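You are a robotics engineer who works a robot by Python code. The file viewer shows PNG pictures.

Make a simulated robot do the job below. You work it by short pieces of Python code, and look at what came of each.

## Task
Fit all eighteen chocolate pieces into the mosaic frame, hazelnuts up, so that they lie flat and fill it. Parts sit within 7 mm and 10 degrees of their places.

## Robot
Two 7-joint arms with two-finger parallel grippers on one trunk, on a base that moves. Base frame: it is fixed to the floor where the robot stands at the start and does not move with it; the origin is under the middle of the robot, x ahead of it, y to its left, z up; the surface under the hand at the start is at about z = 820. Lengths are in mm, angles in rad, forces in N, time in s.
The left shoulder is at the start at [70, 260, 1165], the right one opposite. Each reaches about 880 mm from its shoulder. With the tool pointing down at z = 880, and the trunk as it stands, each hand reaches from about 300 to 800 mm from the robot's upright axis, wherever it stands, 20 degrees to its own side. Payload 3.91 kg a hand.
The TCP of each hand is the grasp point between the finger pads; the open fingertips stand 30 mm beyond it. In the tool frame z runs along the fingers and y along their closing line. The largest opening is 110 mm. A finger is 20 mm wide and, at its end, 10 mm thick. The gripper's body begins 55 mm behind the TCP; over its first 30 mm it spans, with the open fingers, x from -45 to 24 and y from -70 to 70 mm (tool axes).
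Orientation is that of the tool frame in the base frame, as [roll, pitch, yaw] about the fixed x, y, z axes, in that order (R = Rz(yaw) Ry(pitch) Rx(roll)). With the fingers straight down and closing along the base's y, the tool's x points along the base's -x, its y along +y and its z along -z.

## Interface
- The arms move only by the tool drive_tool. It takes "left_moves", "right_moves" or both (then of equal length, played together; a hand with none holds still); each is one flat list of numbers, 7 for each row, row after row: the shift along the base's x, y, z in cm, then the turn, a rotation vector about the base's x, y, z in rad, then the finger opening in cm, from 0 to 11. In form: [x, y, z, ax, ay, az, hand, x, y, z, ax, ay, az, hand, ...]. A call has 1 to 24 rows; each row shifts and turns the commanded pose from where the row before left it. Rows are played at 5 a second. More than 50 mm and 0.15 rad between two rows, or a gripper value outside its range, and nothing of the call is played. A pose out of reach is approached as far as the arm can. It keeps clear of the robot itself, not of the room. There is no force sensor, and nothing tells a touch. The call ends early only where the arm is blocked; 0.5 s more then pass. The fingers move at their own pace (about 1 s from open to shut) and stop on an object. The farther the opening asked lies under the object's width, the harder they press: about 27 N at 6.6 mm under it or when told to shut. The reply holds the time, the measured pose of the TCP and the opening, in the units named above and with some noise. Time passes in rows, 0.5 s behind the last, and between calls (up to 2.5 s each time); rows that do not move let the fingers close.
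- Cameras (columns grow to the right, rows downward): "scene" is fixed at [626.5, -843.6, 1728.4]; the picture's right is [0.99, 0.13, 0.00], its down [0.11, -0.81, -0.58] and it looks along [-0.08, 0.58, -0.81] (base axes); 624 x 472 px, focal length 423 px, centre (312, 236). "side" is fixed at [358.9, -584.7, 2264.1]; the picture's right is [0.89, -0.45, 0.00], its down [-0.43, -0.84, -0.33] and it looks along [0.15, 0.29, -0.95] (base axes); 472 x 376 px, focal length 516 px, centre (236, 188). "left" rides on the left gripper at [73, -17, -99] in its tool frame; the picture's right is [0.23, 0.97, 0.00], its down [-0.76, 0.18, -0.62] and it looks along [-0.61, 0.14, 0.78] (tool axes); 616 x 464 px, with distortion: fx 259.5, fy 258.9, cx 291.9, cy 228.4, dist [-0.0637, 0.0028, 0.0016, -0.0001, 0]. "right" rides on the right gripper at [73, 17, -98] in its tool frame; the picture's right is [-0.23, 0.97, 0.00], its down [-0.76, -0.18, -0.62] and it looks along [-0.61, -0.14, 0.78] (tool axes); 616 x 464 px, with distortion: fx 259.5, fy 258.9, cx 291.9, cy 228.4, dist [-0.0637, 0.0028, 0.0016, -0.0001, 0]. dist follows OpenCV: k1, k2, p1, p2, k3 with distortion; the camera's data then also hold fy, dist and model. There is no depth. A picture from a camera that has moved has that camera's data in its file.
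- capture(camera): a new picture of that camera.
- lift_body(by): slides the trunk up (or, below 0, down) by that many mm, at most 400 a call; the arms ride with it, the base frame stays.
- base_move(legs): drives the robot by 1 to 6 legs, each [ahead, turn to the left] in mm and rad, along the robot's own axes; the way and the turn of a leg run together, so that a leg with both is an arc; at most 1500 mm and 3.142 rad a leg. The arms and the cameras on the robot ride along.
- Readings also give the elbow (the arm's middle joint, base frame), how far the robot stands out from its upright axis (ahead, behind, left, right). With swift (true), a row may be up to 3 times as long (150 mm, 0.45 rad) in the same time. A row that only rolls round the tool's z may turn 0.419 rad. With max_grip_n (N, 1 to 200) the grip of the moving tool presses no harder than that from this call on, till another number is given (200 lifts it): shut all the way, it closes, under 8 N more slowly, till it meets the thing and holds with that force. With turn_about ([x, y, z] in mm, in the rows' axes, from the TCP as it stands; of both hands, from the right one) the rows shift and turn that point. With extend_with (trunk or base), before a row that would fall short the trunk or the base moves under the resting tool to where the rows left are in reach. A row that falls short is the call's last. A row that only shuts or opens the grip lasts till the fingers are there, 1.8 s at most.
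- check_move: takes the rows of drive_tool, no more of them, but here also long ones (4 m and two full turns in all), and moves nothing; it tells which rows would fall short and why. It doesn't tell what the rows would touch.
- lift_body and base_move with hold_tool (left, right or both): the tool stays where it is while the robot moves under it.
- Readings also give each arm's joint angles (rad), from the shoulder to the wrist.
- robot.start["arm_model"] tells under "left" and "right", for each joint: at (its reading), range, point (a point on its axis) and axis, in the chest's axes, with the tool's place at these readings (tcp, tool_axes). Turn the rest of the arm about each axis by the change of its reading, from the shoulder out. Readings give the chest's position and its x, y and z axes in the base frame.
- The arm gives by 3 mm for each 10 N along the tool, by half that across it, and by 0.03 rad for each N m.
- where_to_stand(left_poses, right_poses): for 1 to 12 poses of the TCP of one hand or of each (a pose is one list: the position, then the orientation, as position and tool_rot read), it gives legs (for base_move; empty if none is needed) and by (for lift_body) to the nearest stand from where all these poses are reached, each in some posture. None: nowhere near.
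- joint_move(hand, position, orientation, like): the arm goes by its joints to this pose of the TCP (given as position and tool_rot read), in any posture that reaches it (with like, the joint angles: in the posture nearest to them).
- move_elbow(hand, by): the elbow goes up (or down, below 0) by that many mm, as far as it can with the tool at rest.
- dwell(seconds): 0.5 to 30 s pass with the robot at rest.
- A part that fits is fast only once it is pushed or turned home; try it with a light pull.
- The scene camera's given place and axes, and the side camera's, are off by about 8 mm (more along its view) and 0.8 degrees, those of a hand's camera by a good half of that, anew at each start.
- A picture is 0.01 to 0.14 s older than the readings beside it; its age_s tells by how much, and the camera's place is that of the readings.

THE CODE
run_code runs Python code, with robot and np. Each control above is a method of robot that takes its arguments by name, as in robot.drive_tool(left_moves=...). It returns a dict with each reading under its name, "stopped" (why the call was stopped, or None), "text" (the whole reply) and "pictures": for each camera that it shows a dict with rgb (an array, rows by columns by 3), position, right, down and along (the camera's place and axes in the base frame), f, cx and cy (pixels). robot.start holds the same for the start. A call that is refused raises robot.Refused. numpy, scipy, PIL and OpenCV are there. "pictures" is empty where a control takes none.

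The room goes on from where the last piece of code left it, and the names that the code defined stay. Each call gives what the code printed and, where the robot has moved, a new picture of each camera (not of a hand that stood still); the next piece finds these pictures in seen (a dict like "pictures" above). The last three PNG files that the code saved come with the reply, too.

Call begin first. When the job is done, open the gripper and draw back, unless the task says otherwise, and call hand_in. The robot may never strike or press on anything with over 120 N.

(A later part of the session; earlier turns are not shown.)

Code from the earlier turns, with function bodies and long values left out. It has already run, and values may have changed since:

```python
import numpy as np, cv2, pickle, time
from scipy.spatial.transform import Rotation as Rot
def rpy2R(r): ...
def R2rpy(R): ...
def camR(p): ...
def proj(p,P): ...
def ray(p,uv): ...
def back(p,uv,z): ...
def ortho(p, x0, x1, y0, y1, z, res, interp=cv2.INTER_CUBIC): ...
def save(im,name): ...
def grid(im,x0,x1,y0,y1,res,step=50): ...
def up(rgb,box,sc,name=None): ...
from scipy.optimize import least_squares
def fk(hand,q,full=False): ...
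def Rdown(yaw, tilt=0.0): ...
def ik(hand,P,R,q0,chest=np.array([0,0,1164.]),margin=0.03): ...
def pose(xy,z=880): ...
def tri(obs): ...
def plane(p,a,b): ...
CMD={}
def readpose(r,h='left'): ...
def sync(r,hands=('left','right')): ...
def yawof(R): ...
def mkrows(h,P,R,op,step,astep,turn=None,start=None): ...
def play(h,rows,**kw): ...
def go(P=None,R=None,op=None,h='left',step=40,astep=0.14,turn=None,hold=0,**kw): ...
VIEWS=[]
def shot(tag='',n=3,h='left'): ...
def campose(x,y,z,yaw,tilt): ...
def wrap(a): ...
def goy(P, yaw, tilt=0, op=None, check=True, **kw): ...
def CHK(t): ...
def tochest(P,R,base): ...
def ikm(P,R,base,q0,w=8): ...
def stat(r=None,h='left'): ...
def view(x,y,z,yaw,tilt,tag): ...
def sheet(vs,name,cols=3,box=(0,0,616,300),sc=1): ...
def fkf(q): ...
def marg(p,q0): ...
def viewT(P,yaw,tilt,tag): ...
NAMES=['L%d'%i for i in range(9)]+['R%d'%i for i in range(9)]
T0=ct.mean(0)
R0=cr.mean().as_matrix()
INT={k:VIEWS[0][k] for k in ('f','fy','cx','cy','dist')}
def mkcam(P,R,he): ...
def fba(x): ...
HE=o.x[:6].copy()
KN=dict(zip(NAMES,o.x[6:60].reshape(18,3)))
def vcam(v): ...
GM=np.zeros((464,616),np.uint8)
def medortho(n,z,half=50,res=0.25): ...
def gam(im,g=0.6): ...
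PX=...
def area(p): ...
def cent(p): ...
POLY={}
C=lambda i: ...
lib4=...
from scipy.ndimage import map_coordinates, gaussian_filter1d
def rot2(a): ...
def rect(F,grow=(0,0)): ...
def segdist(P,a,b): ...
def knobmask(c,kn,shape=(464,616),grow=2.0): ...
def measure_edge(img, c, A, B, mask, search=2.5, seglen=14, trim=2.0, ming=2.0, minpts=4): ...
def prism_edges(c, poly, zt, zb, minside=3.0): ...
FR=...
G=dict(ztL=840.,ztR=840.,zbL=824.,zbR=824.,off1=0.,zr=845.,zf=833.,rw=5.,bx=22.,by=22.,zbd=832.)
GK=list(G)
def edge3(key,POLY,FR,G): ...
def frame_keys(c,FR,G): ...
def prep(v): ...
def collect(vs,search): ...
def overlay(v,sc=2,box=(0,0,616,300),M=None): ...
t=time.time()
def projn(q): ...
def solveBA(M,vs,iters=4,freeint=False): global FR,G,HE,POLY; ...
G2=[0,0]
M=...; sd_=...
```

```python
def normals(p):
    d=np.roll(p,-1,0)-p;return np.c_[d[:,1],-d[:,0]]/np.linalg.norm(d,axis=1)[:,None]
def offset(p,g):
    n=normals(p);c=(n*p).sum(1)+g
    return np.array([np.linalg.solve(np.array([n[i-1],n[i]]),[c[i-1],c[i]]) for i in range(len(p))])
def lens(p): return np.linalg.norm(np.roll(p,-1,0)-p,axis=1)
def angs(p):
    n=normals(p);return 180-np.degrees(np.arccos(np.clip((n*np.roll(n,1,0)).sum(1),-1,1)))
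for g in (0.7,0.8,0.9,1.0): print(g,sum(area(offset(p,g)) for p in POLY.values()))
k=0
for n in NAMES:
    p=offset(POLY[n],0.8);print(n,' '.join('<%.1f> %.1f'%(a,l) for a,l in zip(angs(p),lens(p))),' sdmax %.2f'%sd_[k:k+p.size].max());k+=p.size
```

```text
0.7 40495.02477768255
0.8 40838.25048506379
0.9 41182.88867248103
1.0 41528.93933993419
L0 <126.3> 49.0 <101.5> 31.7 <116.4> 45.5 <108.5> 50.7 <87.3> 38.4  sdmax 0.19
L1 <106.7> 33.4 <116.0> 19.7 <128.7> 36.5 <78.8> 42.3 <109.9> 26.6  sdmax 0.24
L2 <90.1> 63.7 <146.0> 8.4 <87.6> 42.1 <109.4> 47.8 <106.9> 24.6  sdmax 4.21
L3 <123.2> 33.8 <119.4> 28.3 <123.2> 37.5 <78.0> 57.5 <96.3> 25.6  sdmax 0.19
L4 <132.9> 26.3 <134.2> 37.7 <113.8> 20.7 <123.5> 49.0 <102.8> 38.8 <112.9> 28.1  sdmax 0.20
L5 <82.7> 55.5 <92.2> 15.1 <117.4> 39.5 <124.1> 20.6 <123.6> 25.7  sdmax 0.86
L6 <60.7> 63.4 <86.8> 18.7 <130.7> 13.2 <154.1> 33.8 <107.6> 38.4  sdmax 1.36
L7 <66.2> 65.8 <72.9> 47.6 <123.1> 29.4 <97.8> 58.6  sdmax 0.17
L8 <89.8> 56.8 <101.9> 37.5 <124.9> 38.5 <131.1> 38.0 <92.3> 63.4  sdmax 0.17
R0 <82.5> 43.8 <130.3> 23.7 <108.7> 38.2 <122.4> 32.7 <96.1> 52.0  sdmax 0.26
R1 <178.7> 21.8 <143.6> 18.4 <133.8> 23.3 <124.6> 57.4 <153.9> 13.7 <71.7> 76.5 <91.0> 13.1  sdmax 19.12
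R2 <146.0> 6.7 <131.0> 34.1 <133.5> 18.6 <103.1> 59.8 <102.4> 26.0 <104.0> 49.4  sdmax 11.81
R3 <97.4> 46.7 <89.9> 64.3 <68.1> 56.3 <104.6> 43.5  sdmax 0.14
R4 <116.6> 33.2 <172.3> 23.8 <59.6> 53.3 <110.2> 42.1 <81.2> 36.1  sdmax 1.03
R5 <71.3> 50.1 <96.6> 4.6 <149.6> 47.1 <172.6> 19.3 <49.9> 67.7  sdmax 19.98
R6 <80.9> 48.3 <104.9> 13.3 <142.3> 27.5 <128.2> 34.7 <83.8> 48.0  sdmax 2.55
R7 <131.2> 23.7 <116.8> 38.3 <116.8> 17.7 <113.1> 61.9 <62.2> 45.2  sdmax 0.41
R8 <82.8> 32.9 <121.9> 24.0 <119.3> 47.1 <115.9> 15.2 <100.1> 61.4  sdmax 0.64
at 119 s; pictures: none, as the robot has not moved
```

```python
import inspect
POLY0={}
for n,l in PX.items():
    k=KN[n].round(0);a=np.array(l,float)%400
    p=np.c_[k[0]+50-a[:,1]*.25,k[1]+50-a[:,0]*.25]
    POLY0[n]=p if area(p)>0 else p[::-1].copy()
    print(n,np.linalg.norm(POLY0[n]-POLY[n],axis=1).round(1),np.median(POLY[n]-POLY0[n],0).round(1))
_old=solveBA
def solveBA(M,vs,iters=4,freeint=False):
    global HE,FR,G,POLY
    vid=[v['id'] for v in vs];vi=np.array([vid.index(m[0]) for m in M])
    keys=sorted({m[1] for m in M});kd={k:i for i,k in enumerate(keys)};ki=np.array([kd[m[1]] for m in M])
    T=np.array([m[2] for m in M]);UV=np.array([m[3] for m in M]);NR=np.array([m[4] for m in M])
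    sig=np.array([(0.2,0.3,0.4)[m[1][2]]*np.sqrt(1+(6/m[5])**2)*np.sqrt(14/min(m[7],14)) for m in M])
    mP=np.array([v['mP'] for v in vs]);mR=np.array([v['mR'] for v in vs])
    dv0=np.array([np.r_[v['eP']-v['mP'],Rot.from_matrix(v['eR']@v['mR'].T).as_rotvec()] for v in vs])
    sizes=[POLY[n].size for n in NAMES];offs=np.r_[0,np.cumsum(sizes)]
    ng=6+5+len(GK)+2
    x=np.r_[HE,FR,[G[k] for k in GK],G2[0],G2[1],np.concatenate([POLY[n].ravel() for n in NAMES]),dv0.ravel()];npz=ng+offs[-1]
    def unpack(x): return x[:6],x[6:11],dict(zip(GK,x[11:ng-2])),{n:x[ng+offs[i]:ng+offs[i+1]].reshape(-1,2) for i,n in enumerate(NAMES)},x[npz:].reshape(-1,6)
    def f(x):
        he,fr,g,po,dv=unpack(x)
        E=np.array([edge3(k,po,fr,g) for k in keys]);X=E[ki,0]+T[:,None]*(E[ki,1]-E[ki,0])
        R=Rot.from_rotvec(dv[:,3:]).as_matrix()@mR;cp=mP+dv[:,:3]+R@(T0+he[:3]);cR=R@Rot.from_rotvec(he[3:]).as_matrix()@R0
        q=np.einsum('ni,nij->nj',X-cp[vi],cR[vi])
        return ((projn(q)+x[ng-2:ng]-UV)*NR).sum(1)
    pw=np.zeros(len(x));pm=x.copy()
    pw[:3]=1/4;pw[3:6]=1/0.008;pm[:6]=0;pw[6:ng]=1/20.;pw[ng-2:ng]=1/0.5 if freeint else 1e3;pm[ng-2:ng]=0
    pw[ng:npz]=1/0.6;pm[ng:npz]=np.concatenate([(POLY0[n]+np.median(POLY[n]-POLY0[n],0)).ravel() for n in NAMES])
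    pw[npz:]=np.tile([1/.5]*3+[1/.001]*3,len(vs));pm[npz:]=0
    pid=np.array([NAMES.index(m[1][0]) if m[1][0] in NAMES else -1 for m in M])
    for it in range(iters):
        r=f(x);J=np.zeros((len(M),len(x)))
        for j in range(ng):
            h=1e-5 if j in(3,4,5,8) else 1e-3;y=x.copy();y[j]+=h;J[:,j]=(f(y)-r)/h
        for j in range(max(sizes)):
            y=x.copy()
            for i in range(18):
                if j<sizes[i]: y[ng+offs[i]+j]+=1e-3
            d=(f(y)-r)/1e-3
            for i in range(18):
                if j<sizes[i]: J[pid==i,ng+offs[i]+j]=d[pid==i]
        for j in range(6):
            h=1e-3 if j<3 else 1e-5;y=x.copy();y[npz+j::6]+=h;J[np.arange(len(M)),npz+6*vi+j]=(f(y)-r)/h
        dx=np.zeros(len(x))
        for k in range(4):
            w=1/sig/np.sqrt(1+((r+J@dx)/sig/1.5)**2);A=(J*w[:,None]);H=A.T@A+np.diag(pw**2)
            dx=-np.linalg.solve(H,A.T@(r*w)+pw**2*(x-pm))
        x=x+dx
    r=f(x);sd=np.sqrt(np.diag(np.linalg.inv(H)))
    he,fr,g,po,dv=unpack(x);HE=he.copy();FR=fr.copy();G=g;POLY={n:p.copy() for n,p in po.items()}
    for v,d in zip(vs,dv): v['eP']=v['mP']+d[:3];v['eR']=Rot.from_rotvec(d[3:]).as_matrix()@v['mR']
    kk=np.array([m[1][2] for m in M])
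    print('mad',[round(float(1.48*np.median(np.abs(r[kk==k]))),3) for k in range(3)],'HE',HE.round(4),'pp',x[ng-2:ng].round(2))
    print(FR.round(4),{k:round(float(v),2) for k,v in G.items()})
    return r,sd[ng:npz]
np.set_printoptions(suppress=True,linewidth=200)
n0=len(VIEWS)
viewT([660,-610,930],-0.9,0.15,'R')
viewT([740,-610,925],-0.9,0.1,'R')
viewT([600,-600,925],-0.7,0.2,'R')
viewT([560,-590,925],-2.6,0.2,'R')
viewT([640,-610,925],-2.6,0.2,'R')
viewT([560,-470,925],-2.8,0.2,'R')
viewT([790,-500,925],-1.6,0.1,'R')
viewT([800,-440,925],-0.6,0.1,'R')
viewT([700,-400,950],-1.1,0.0,'R')
def newview(v):
    Rt=camR(v)@R0.T; Pt=v['position']-Rt@T0
    v['kP'],v['kR']=Pt,Rt
    v['mP']=0.4*Pt+0.6*v['tP']; v['mR']=Rot.from_matrix([Rt,v['tR']]).mean().as_matrix()
    v['eP'],v['eR']=v['mP'].copy(),v['mR'].copy(); return v
for v in VIEWS[n0:]: newview(v)
sheet(VIEWS[n0:],'a.png')
POLY={n:POLY0[n]+np.median(POLY[n]-POLY0[n],0) for n in NAMES}
for srch in (2.0,1.5):
    M=collect(VIEWS[1:],srch);r_,sd_=solveBA(M,VIEWS[1:],2)
k=0
for n in NAMES:
    p=offset(POLY[n],0.8);print(n,' '.join('<%.1f> %.1f'%(a,l) for a,l in zip(angs(p),lens(p))),' sdmax %.2f'%sd_[k:k+p.size].max());k+=p.size
```

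```text
L0 [0.5 0.4 0.7 0.4 0.4] [-0.3  0.3]
L1 [0.6 0.4 0.9 0.2 0.2] [0.1 0.2]
L2 [0.6 3.2 6.1 0.8 0.6] [0.4 0.6]
L3 [0.1 0.3 0.2 0.4 0.3] [0.1 0.3]
L4 [0.5 0.2 0.8 0.1 0.1 0.8] [-0.1  0.1]
L5 [0.7 0.5 0.1 0.3 0.2] [0.1 0.2]
L6 [0.3 0.2 3.4 2.5 0.2] [0.1 0.2]
L7 [0.8 0.5 0.6 0.4] [0.  0.5]
L8 [0.5 0.3 0.5 0.1 0.1] [0.  0.1]
R0 [1.1 0.6 0.6 0.3 0.4] [0.4 0.3]
R1 [2.6 1.4 0.7 0.9 1.3 9.8 7.2] [0.5 0.5]
R2 [1.6 2.8 1.4 0.8 0.6 0.8] [-0.1  1. ]
R3 [0.6 0.6 0.5 0.3] [-0.2  0.4]
R4 [0.5 9.2 6.5 0.7 0.7] [0.3 0.6]
R5 [0.9 4.2 5.  5.7 6.6] [-1.7  0.1]
R6 [0.3 0.8 1.3 0.4 0.4] [0.2 0.2]
R7 [0.4 0.7 0.4 0.4 0.5] [-0.2  0.3]
R8 [1.6 0.4 0.7 1.2 1.2] [0.1 0.4]
P [ 658.6 -612.7  931.1] err [-1.4 -2.7  1.1] aerr [ 0.0008 -0.0026  0.005 ] op 109.8 q [ 1.49  0.9  -2.05  1.15 -1.17  0.27  2.33] elb [635.4, -435.5, 1302.0] cz 1336.1
P [ 738.5 -613.   924.9] err [-1.5 -3.  -0.1] aerr [0.0006 0.0025 0.0016] op 109.8 q [ 1.44  0.83 -2.13  0.75 -1.12  0.44  2.06] elb [618.5, -453.9, 1285.6] cz 1336.1
P [ 598.7 -603.7  924.8] err [-1.3 -3.7 -0.2] aerr [ 0.0056 -0.0034  0.0001] op 109.8 q [ 1.42  0.93 -1.89  1.33 -1.21  0.18  2.65] elb [638.3, -423.1, 1291.1] cz 1340.2
P [ 558.3 -590.2  925.3] err [-1.7 -0.2  0.3] aerr [ 0.0042  0.0037 -0.0025] op 109.8 q [ 1.57  0.82 -2.17  1.69 -1.16 -0.14  1.2 ] elb [619.0, -457.8, 1317.2] cz 1336.9
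P [ 638.8 -610.9  924.8] err [-1.2 -0.9 -0.2] aerr [ 0.0042  0.0037 -0.0005] op 109.8 q [ 1.56  0.86 -2.17  1.41 -1.13 -0.04  0.91] elb [628.0, -446.2, 1315.5] cz 1336.0
P [ 558.3 -472.   923.7] err [-1.7 -2.  -1.3] aerr [-0.0002  0.0052  0.0027] op 109.8 q [ 1.53  1.09 -2.18  2.09 -1.19 -0.41  1.12] elb [666.2, -366.4, 1312.4] cz 1336.0
P [ 788.9 -499.6  924.9] err [-1.1  0.4 -0.1] aerr [-0.004   0.0007 -0.0015] op 109.8 q [ 1.46  1.14 -2.07  1.04 -1.11  0.22  1.3 ] elb [669.8, -350.6, 1302.1] cz 1335.6
P [ 798.5 -441.4  924.8] err [-1.5 -1.4 -0.2] aerr [ 0.0016 -0.0023  0.0031] op 109.8 q [ 1.32  1.29 -1.87  1.07 -1.14  0.24  2.16] elb [682.9, -292.5, 1296.2] cz 1338.3
P [ 700.  -400.1  949.4] err [ 0.  -0.1 -0.6] aerr [-0.0016  0.001   0.0064] op 109.8 q [ 1.34  1.57 -1.82  1.79 -1.1  -0.1   2.04] elb [686.7, -192.3, 1322.7] cz 1338.3
mad [0.23, 0.289, 0.278] HE [ 0.4926 -0.4496 -3.0499  0.0063 -0.0012 -0.0034] pp [-0. -0.]
[ 718.566  -135.0097    0.1488  170.9055  240.6994] {'ztL': 841.4, 'ztR': 841.56, 'zbL': 824.27, 'zbR': 824.76, 'off1': -0.07, 'zr': 847.26, 'zf': 836.15, 'rw': 5.47, 'bx': 22.0, 'by': 22.0, 'zbd': 832.0}
mad [0.218, 0.307, 0.258] HE [ 0.4737 -0.4725 -2.995   0.0062 -0.0011 -0.0035] pp [-0. -0.]
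[ 718.5772 -135.0408    0.1488  170.9441  240.7485] {'ztL': 841.3, 'ztR': 841.51, 'zbL': 824.22, 'zbR': 824.73, 'off1': -0.02, 'zr': 847.17, 'zf': 836.07, 'rw': 5.46, 'bx': 22.0, 'by': 22.0, 'zbd': 832.0}
L0 <126.3> 49.0 <101.5> 31.7 <116.4> 45.5 <108.5> 50.6 <87.3> 38.4  sdmax 0.15
L1 <106.9> 33.3 <115.9> 19.8 <128.4> 36.5 <78.9> 42.3 <109.8> 26.5  sdmax 0.20
L2 <90.1> 66.7 <89.1> 10.4 <144.2> 35.1 <109.6> 47.7 <106.9> 24.6  sdmax 0.52
L3 <123.3> 33.8 <119.2> 28.3 <123.2> 37.5 <78.0> 57.4 <96.3> 25.5  sdmax 0.16
L4 <132.6> 26.2 <134.4> 37.6 <113.7> 20.7 <123.5> 48.9 <103.0> 38.6 <112.8> 28.3  sdmax 0.16
L5 <82.7> 55.5 <91.4> 15.1 <118.2> 39.4 <124.1> 20.5 <123.6> 25.7  sdmax 0.38
L6 <60.7> 63.1 <88.4> 15.2 <144.7> 13.7 <138.6> 36.4 <107.6> 38.4  sdmax 0.52
L7 <66.3> 65.7 <73.0> 47.6 <123.1> 29.4 <97.7> 58.6  sdmax 0.14
L8 <89.8> 56.8 <101.9> 37.5 <124.9> 38.5 <131.2> 37.9 <92.3> 63.4  sdmax 0.15
R0 <82.6> 43.8 <130.3> 23.7 <108.5> 38.3 <122.4> 32.7 <96.1> 51.9  sdmax 0.16
R1 <139.0> 26.3 <145.0> 17.9 <133.6> 23.2 <125.5> 56.0 <111.8> 15.0 <113.8> 58.2 <131.3> 12.1  sdmax 0.42
R2 <138.3> 9.4 <138.9> 31.6 <133.0> 18.6 <103.3> 60.2 <101.6> 25.9 <105.0> 48.0  sdmax 0.41
R3 <97.4> 46.7 <90.0> 64.4 <67.9> 56.4 <104.8> 43.5  sdmax 0.10
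R4 <114.9> 42.5 <141.7> 13.5 <91.1> 46.3 <109.9> 42.2 <82.4> 36.0  sdmax 0.45
R5 <71.4> 44.9 <113.0> 9.8 <133.0> 48.4 <134.7> 10.5 <87.9> 60.1  sdmax 0.49
R6 <81.0> 47.4 <112.3> 12.9 <134.8> 28.6 <128.3> 34.9 <83.7> 48.1  sdmax 0.45
R7 <130.4> 23.8 <117.6> 37.8 <118.0> 17.7 <111.8> 62.2 <62.2> 45.3  sdmax 0.27
R8 <83.0> 32.9 <121.8> 23.9 <119.3> 46.4 <121.7> 15.4 <94.2> 62.2  sdmax 0.37
at 137 s; pictures: scene, left, side, a.png
```

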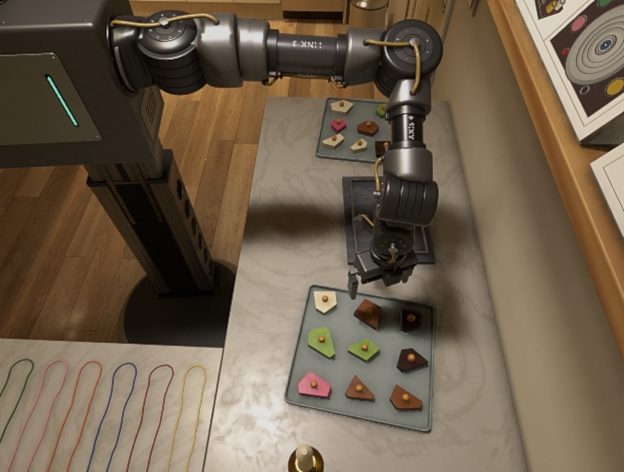

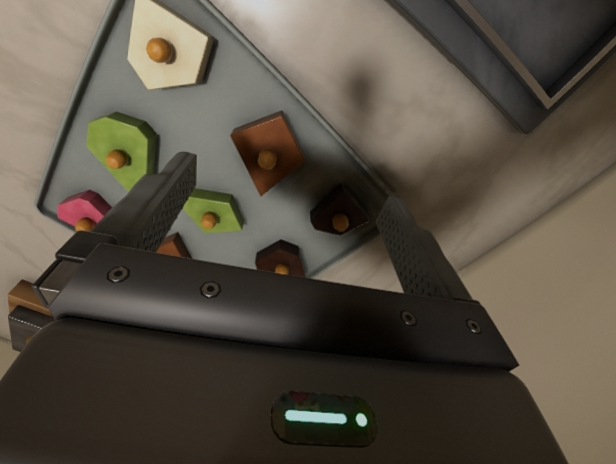

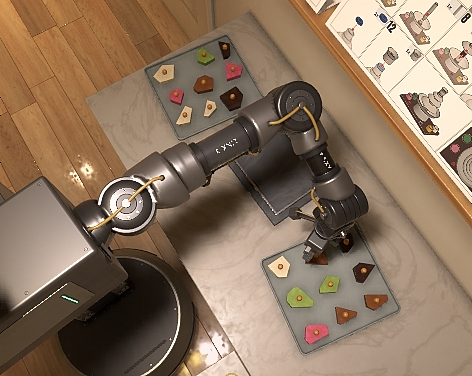

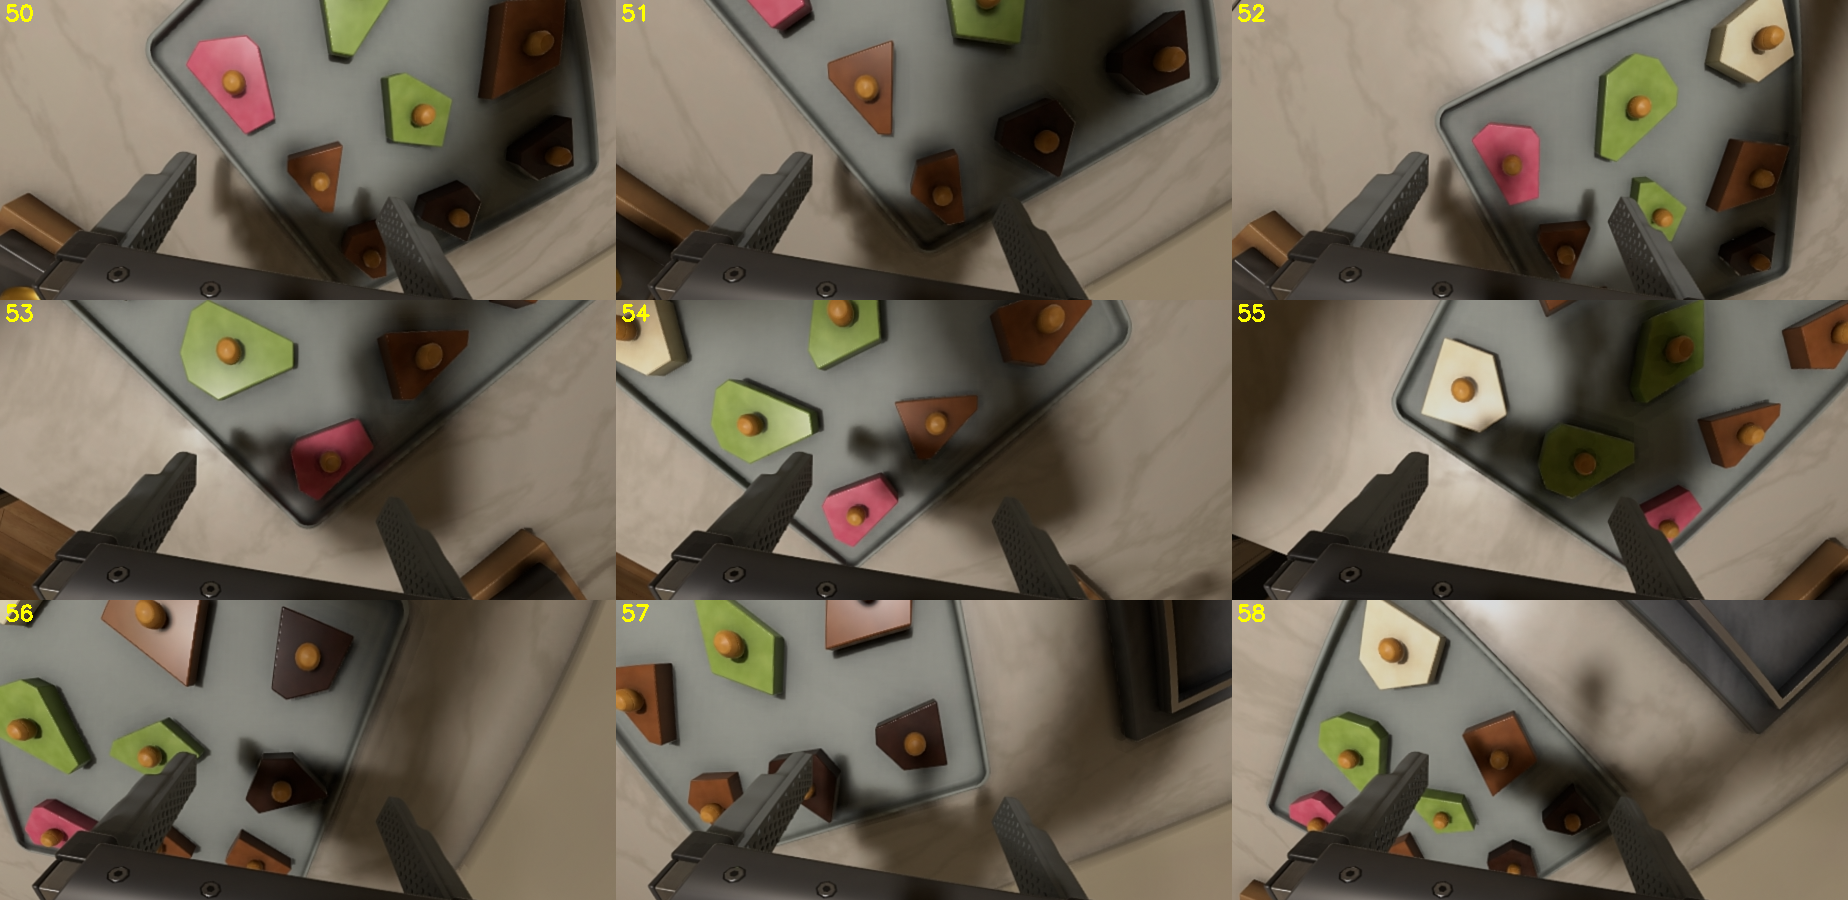

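```python
LOC={n:POLY[n]-cent(POLY[n]) for n in NAMES}
CELL={n:offset(LOC[n],0.85) for n in NAMES}
SM={n:offset(LOC[n],-0.6) for n in NAMES}
def tf(p,ps): return p@rot2(ps[2]).T+ps[:2]
def ovl(a,b): return cv2.intersectConvexConvex(a.astype(np.float32),b.astype(np.float32))[0]
def solve(W,H,first,vi):
    p=CELL[first];d=p[(vi+1)%len(p)]-p[vi];a=-np.arctan2(d[1],d[0]);ps=np.r_[-rot2(a)@p[vi],a]
    best=[{}];sols=[]
    def rec(st):
        if len(st)>len(best[0]): best[0]=dict(st)
        if len(st)==18: sols.append(dict(st));return
        E=[]
        for n,ps in st.items():
            q=tf(CELL[n],ps)
            E+=[(q[i],q[(i+1)%len(q)]) for i in range(len(q))]
        free=[]
        for a,b in E:
            if any(abs(a[k]-w)<3 and abs(b[k]-w)<3 for k,w in((0,0),(0,W),(1,0),(1,H))): continue
            if any(np.linalg.norm(a-d)<4.5 and np.linalg.norm(b-c)<4.5 for c,d in E): continue
            if np.linalg.norm(a-b)>17: free.append((a,b))
        placed=[tf(SM[n],ps) for n,ps in st.items()];opts=None
        for a,b in free:
            L=np.linalg.norm(a-b);o=[]
            for n in NAMES:
                if n in st: continue
                p=CELL[n]
                for i,l in enumerate(lens(p)):
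                    if abs(l-L)>2.5: continue
                    c,d=p[i],p[(i+1)%len(p)];an=np.arctan2(*(a-b)[::-1])-np.arctan2(*(d-c)[::-1]);ps=np.r_[(a+b)/2-rot2(an)@(c+d)/2,an]
                    q=tf(SM[n],ps)
                    if q.min()<-1 or q[:,0].max()>W+1 or q[:,1].max()>H+1: continue
                    if any(ovl(q,r)>3 for r in placed): continue
                    o.append((abs(l-L),n,ps))
            if opts is None or len(o)<len(opts): opts=o
            if not opts: return
        for _,n,ps in sorted(opts or [],key=lambda t:t[0]): rec({**st,n:ps})
    rec({first:ps});return best[0],sols
t=time.time();RES=[]
for W,H in((170.6,240.4),(240.4,170.6)):
    b,sols=solve(W,H,'L8',0);print(W,H,len(b),len(sols),list(b),time.time()-t);RES.append((W,H,b,sols))
def drawsol(W,H,st,sc=4,polys=None):
    im=np.full((int(H*sc)+40,int(W*sc)+40,3),255,np.uint8);f=lambda p:np.c_[p[:,0]*sc+20,(H-p[:,1])*sc+20]
    cv2.rectangle(im,(20,20),(int(W*sc)+20,int(H*sc)+20),(0,0,0),1)
    for n,ps in st.items():
        cv2.fillPoly(im,[(f(tf(LOC[n],ps))*16).astype(np.int32)],(200,160,120) if n[0]=='L' else (120,170,220),cv2.LINE_AA,4)
        cv2.putText(im,n,tuple((f(ps[None,:2])[0]+[-12,6]).astype(int)),0,0.7,(0,0,0),2)
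    return im
for (W,H,b,sols),fn in zip(RES,('a.png','b.png')): save(drawsol(W,H,b),fn)
```

```text
170.6 240.4 13 0 ['L8', 'L0', 'L3', 'L5', 'L6', 'L4', 'L1', 'R2', 'R5', 'R6', 'L7', 'L2', 'R7'] 0.26477885246276855
240.4 170.6 2 0 ['L8', 'L0'] 0.2889974117279053
at 137 s; pictures: a.png, b.png
```

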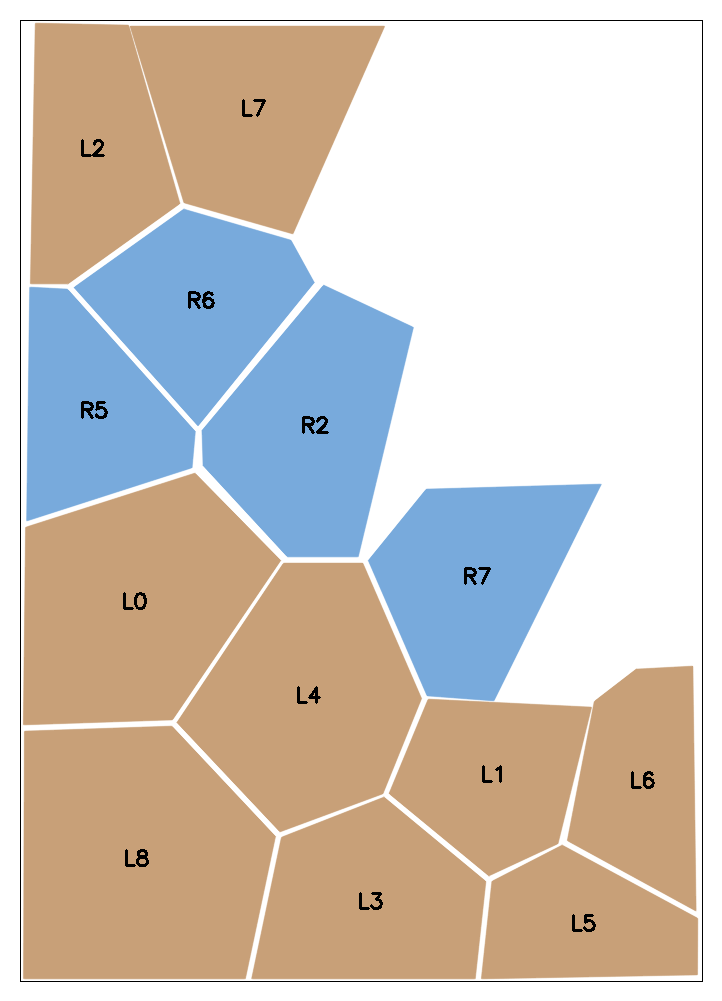

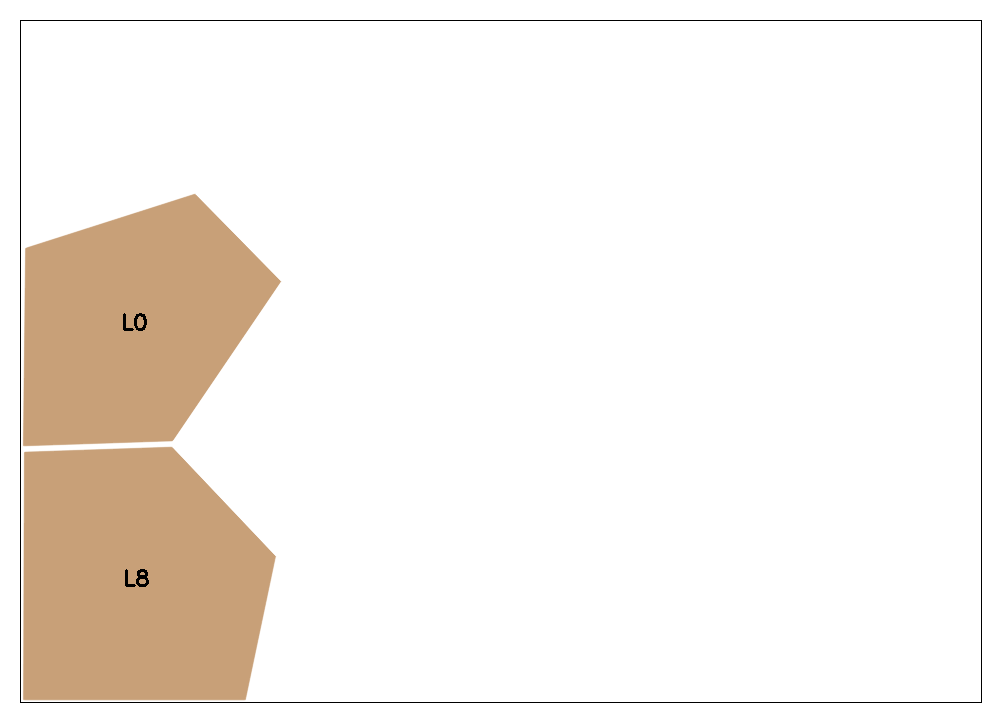

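```python
def matches(st,W,H,tol=4.5):
    E=[(n,i,q[i],q[(i+1)%len(q)]) for n,ps in st.items() for q in [tf(CELL[n],ps)] for i in range(len(q))]
    pairs=[];walls=[];free=[]
    for j,(n,i,a,b) in enumerate(E):
        w=[(k,w) for k,w in((0,0),(0,W),(1,0),(1,H)) if abs(a[k]-w)<3.5 and abs(b[k]-w)<3.5]
        if w: walls.append((n,i,*w[0]));continue
        m=[(j2,n2,i2) for j2,(n2,i2,c,d) in enumerate(E) if n2!=n and np.linalg.norm(a-d)<tol and np.linalg.norm(b-c)<tol]
        if m:
            if m[0][0]>j: pairs.append((n,i,m[0][1],m[0][2]))
        else: free.append((n,i,a,b))
    return pairs,walls,free
def gaps(st,pairs,walls,W,H):
    Q={n:tf(LOC[n],ps) for n,ps in st.items()};g1=[];g2=[];l1=[];l2=[]
    for n,i,m,j in pairs:
        a,b=Q[n][i],Q[n][(i+1)%len(Q[n])];c,d=Q[m][j],Q[m][(j+1)%len(Q[m])];t=(b-a)+(c-d);L=np.linalg.norm(t)/2;no=np.array([t[1],-t[0]])/2/L
        g1+=[(d-a)@no,(c-b)@no];l1+=[L,L]
    for n,i,k,w in walls:
        a,b=Q[n][i],Q[n][(i+1)%len(Q[n])];s_=1 if w==0 else -1
        g2+=[(a[k]-w)*s_,(b[k]-w)*s_];l2+=[np.linalg.norm(a-b)]*2
    return np.array(g1),np.array(g2),np.array(l1),np.array(l2)
def refine(st,W,H,gp=None):
    pairs,walls,free=matches(st,W,H);ns=list(st)
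    def f(x):
        g1,g2,l1,l2=gaps(dict(zip(ns,x[2:].reshape(-1,3))),pairs,walls,W,H)
        return np.r_[(g1-x[0])*np.minimum(l1/30,1),(g2-x[1])*np.minimum(l2/30,1),(x[:2]-[1.7,0.9])*(0.01 if gp else 10),1e-3*(x-x0)]
    x0=np.r_[1.7,0.9,np.concatenate([st[n] for n in ns])];o=least_squares(f,x0,method='lm')
    return dict(zip(ns,o.x[2:].reshape(-1,3))),o.x[:2],np.abs(o.fun).max()
W,H=FR[3],FR[4]
st0={n:ps for n,ps in RES[0][2].items() if n!='R7'}
SOLS=[]
def rec(st):
    st,g,e=refine(st,W,H)
    if e>1.2: return
    if len(st)==18: SOLS.append(st);return
    free=[(a,b) for n,i,a,b in matches(st,W,H)[2] if np.linalg.norm(a-b)>17]
    placed=[tf(SM[n],ps) for n,ps in st.items()];opts=None
    for a,b in free:
        L=np.linalg.norm(a-b);o=[]
        for n in NAMES:
            if n in st: continue
            p=CELL[n]
            for i,l in enumerate(lens(p)):
                if abs(l-L)>3: continue
                c,d=p[i],p[(i+1)%len(p)];an=np.arctan2(*(a-b)[::-1])-np.arctan2(*(d-c)[::-1]);ps=np.r_[(a+b)/2-rot2(an)@(c+d)/2,an]
                q=tf(SM[n],ps)
                if q.min()<-1 or q[:,0].max()>W+1 or q[:,1].max()>H+1: continue
                if any(ovl(q,r)>3 for r in placed): continue
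                o.append((abs(l-L),n,ps))
        if o and(opts is None or len(o)<len(opts)): opts=o
    print(len(st),round(e,2),[(round(a,1),b) for a,b,c in opts or []])
    for _,n,ps in sorted(opts or [],key=lambda t:t[0]): rec({**st,n:ps})
rec(st0);print(len(SOLS))
if SOLS:
    SOL,g,e=refine(SOLS[0],W,H,True);print(g,e);save(drawsol(W,H,SOL),'a.png')
    pairs,walls,free=matches(SOL,W,H);print(len(pairs),len(walls),[(n,i,np.linalg.norm(a-b).round(1)) for n,i,a,b in free])
    g1,g2,l1,l2=gaps(SOL,pairs,walls,W,H)
    for p,a,l in zip(pairs,g1.reshape(-1,2),l1[::2]): print(p,a.round(2),round(l))
    print(g2.round(2))
```

```text
12 0.63 [(np.float64(0.3), 'R1')]
13 0.63 [(np.float64(0.5), 'R3')]
14 0.62 [(np.float64(1.6), 'R4'), (np.float64(0.2), 'R7')]
15 0.62 [(np.float64(0.3), 'R0')]
16 0.61 []
15 0.59 [(np.float64(2.1), 'R7')]
16 0.57 [(np.float64(0.5), 'R0')]
17 0.56 [(np.float64(0.1), 'R8')]
1
[1.68462951 1.35342466] 0.4383183028056783
38 16 []
('L8', 1, 'L3', 2) [1.74 1.85] 36
('L8', 2, 'L4', 4) [1.77 1.74] 38
('L8', 3, 'L0', 4) [1.72 1.48] 37
('L0', 0, 'L4', 3) [1.69 1.55] 48
('L0', 1, 'R2', 1) [1.52 1.68] 31
('L0', 2, 'R5', 0) [1.68 1.56] 44
('L3', 0, 'L1', 0) [2.08 1.49] 33
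('L3', 1, 'L4', 5) [1.35 1.65] 27
('L3', 4, 'L5', 4) [1.46 1.87] 24
('L5', 2, 'L6', 4) [1.69 1.71] 37
('L5', 3, 'L1', 1) [1.51 1.75] 19
('L6', 1, 'R8', 3) [1.95 1.28] 14
('L6', 2, 'R4', 1) [1.66 1.6 ] 13
('L6', 3, 'L1', 2) [1.63 2.12] 35
('L4', 0, 'L1', 4) [1.95 1.76] 25
('L4', 1, 'R4', 4) [1.54 1.7 ] 36
('L4', 2, 'R2', 2) [1.96 1.47] 19
('L1', 3, 'R4', 0) [1.82 1.65] 41
('R2', 0, 'R5', 1) [1.21 2.42] 9
('R2', 3, 'R7', 3) [1.72 1.63] 60
('R2', 4, 'R1', 0) [1.47 1.71] 25
('R2', 5, 'R6', 0) [1.67 1.74] 47
('R5', 2, 'R6', 4) [1.67 1.68] 47
('R5', 3, 'L2', 1) [1.39 0.91] 9
('R6', 1, 'R1', 6) [1.38 2.24] 12
('R6', 2, 'L7', 2) [1.5  1.77] 28
('R6', 3, 'L2', 2) [1.83 1.64] 34
('L7', 1, 'L2', 3) [1.66 1.77] 46
('L7', 3, 'R1', 5) [1.74 1.67] 57
('R1', 1, 'R7', 2) [1.87 2.18] 17
('R1', 2, 'R0', 1) [1.52 1.72] 23
('R1', 3, 'R3', 2) [1.74 1.66] 55
('R3', 3, 'R0', 0) [1.62 1.58] 42
('R4', 2, 'R8', 2) [1.63 1.65] 45
('R4', 3, 'R7', 4) [1.82 1.65] 42
('R7', 0, 'R8', 1) [1.65 1.89] 23
('R7', 1, 'R0', 2) [1.78 1.47] 37
('R0', 3, 'R8', 0) [1.81 1.42] 32
[1.2  1.4  1.51 1.52 1.28 1.22 1.23 1.39 1.3  1.4  1.35 1.05 1.67 1.42 1.35 1.32 1.27 1.38 1.43 1.39 1.31 1.33 1.43 1.48 1.38 1.38 1.28 1.28 1.25 1.29 1.43 1.28]
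at 137 s; pictures: a.png
```

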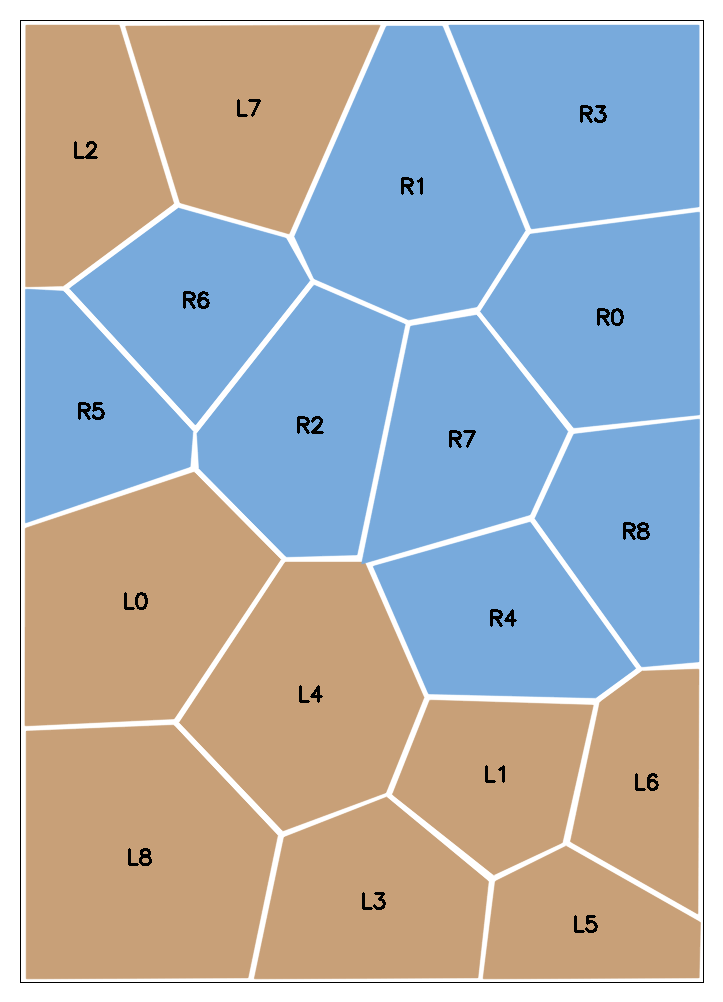

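```python
# target poses in the world: the layout turned by 180 degrees, so that the left tray's pieces lie mostly to the left
def target(n):
    ps=SOL[n];l=-(ps[:2]-[W/2,H/2]);return np.r_[FR[:2]+rot2(FR[2])@l,wrap(ps[2]+np.pi+FR[2])]
TGT={n:target(n) for n in NAMES}
for n in NAMES: print(n,cent(POLY[n]).round(1),'->',TGT[n].round(2))
pickle.dump(dict(LOC=LOC,POLY=POLY,SOL=SOL,TGT=TGT,FR=FR,G=G,HE=HE,T0=T0,R0=R0),open('model.pkl','wb'))
goy([700,-200,950],-1.3,op=30)
goy([700,-200,910],-1.3,op=30,hold=4); v30=newview(shot('op30'))
go(op=15,hold=4); v15=newview(shot('op15')); stat()
save(np.vstack([gam(up(v['rgb'],(0,0,616,320),2),0.7) for v in (v30,v15)]),'a.png')
TS=[]
for d in [(0.5,0,0),(0.5,0,0),(-1,0,0),(0,0.5,0),(0,0.5,0),(0,-1,0),(0,0,-5),(0,0,-5),(0,0,-5),(0,0,15)]:
    go(CMD['left'][0]+d,hold=2);TS.append(newview(shot('test',n=2)))
```

```text
L0 [556.3 295.8] -> [ 771.19 -101.73    0.6 ]
L1 [555.7 208. ] -> [675.39 -72.3   -0.78]
L2 [549.7 131.7] -> [ 800.22 -211.41   -2.12]
L3 [694.2 297.3] -> [701.17 -36.3    1.39]
L4 [649.3 207. ] -> [724.24 -85.17   1.38]
L5 [628.8 122. ] -> [647.71 -38.44  -0.78]
L6 [765.2 291.3] -> [637.96 -75.91   0.33]
L7 [752.1 208.8] -> [ 761.31 -227.84    2.13]
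L8 [707.1 121.6] -> [760.65 -38.43  -1.56]
R0 [ 587.6 -407.8] -> [ 664.68 -189.45    1.59]
R1 [ 592.2 -505.6] -> [ 718.04 -214.49   -0.61]
R2 [ 588.5 -603.6] -> [ 734.9  -151.64   -1.63]
R3 [ 690.9 -423.3] -> [ 676.38 -239.03    0.67]
R4 [ 686. -511.] -> [ 679.93 -110.89   -0.39]
R5 [ 680.8 -599. ] -> [ 789.47 -146.85   -0.71]
R6 [ 784.6 -428.9] -> [ 767.54 -178.35   -0.55]
R7 [ 785.4 -520.5] -> [ 696.76 -153.7     1.05]
R8 [ 774.6 -604.3] -> [ 650.16 -137.46    2.18]
P [ 698.3 -200.3  909.2] err [-1.7 -0.3 -0.8] aerr [ 0.0008  0.0008 -0.0006] op 15.5 q [ 1.38  1.96 -2.18  1.86 -0.79 -0.13  1.45] elb [633.9, -46.9, 1340.8] cz 1336.4
at 148 s; pictures: scene, left, side, a.png
```

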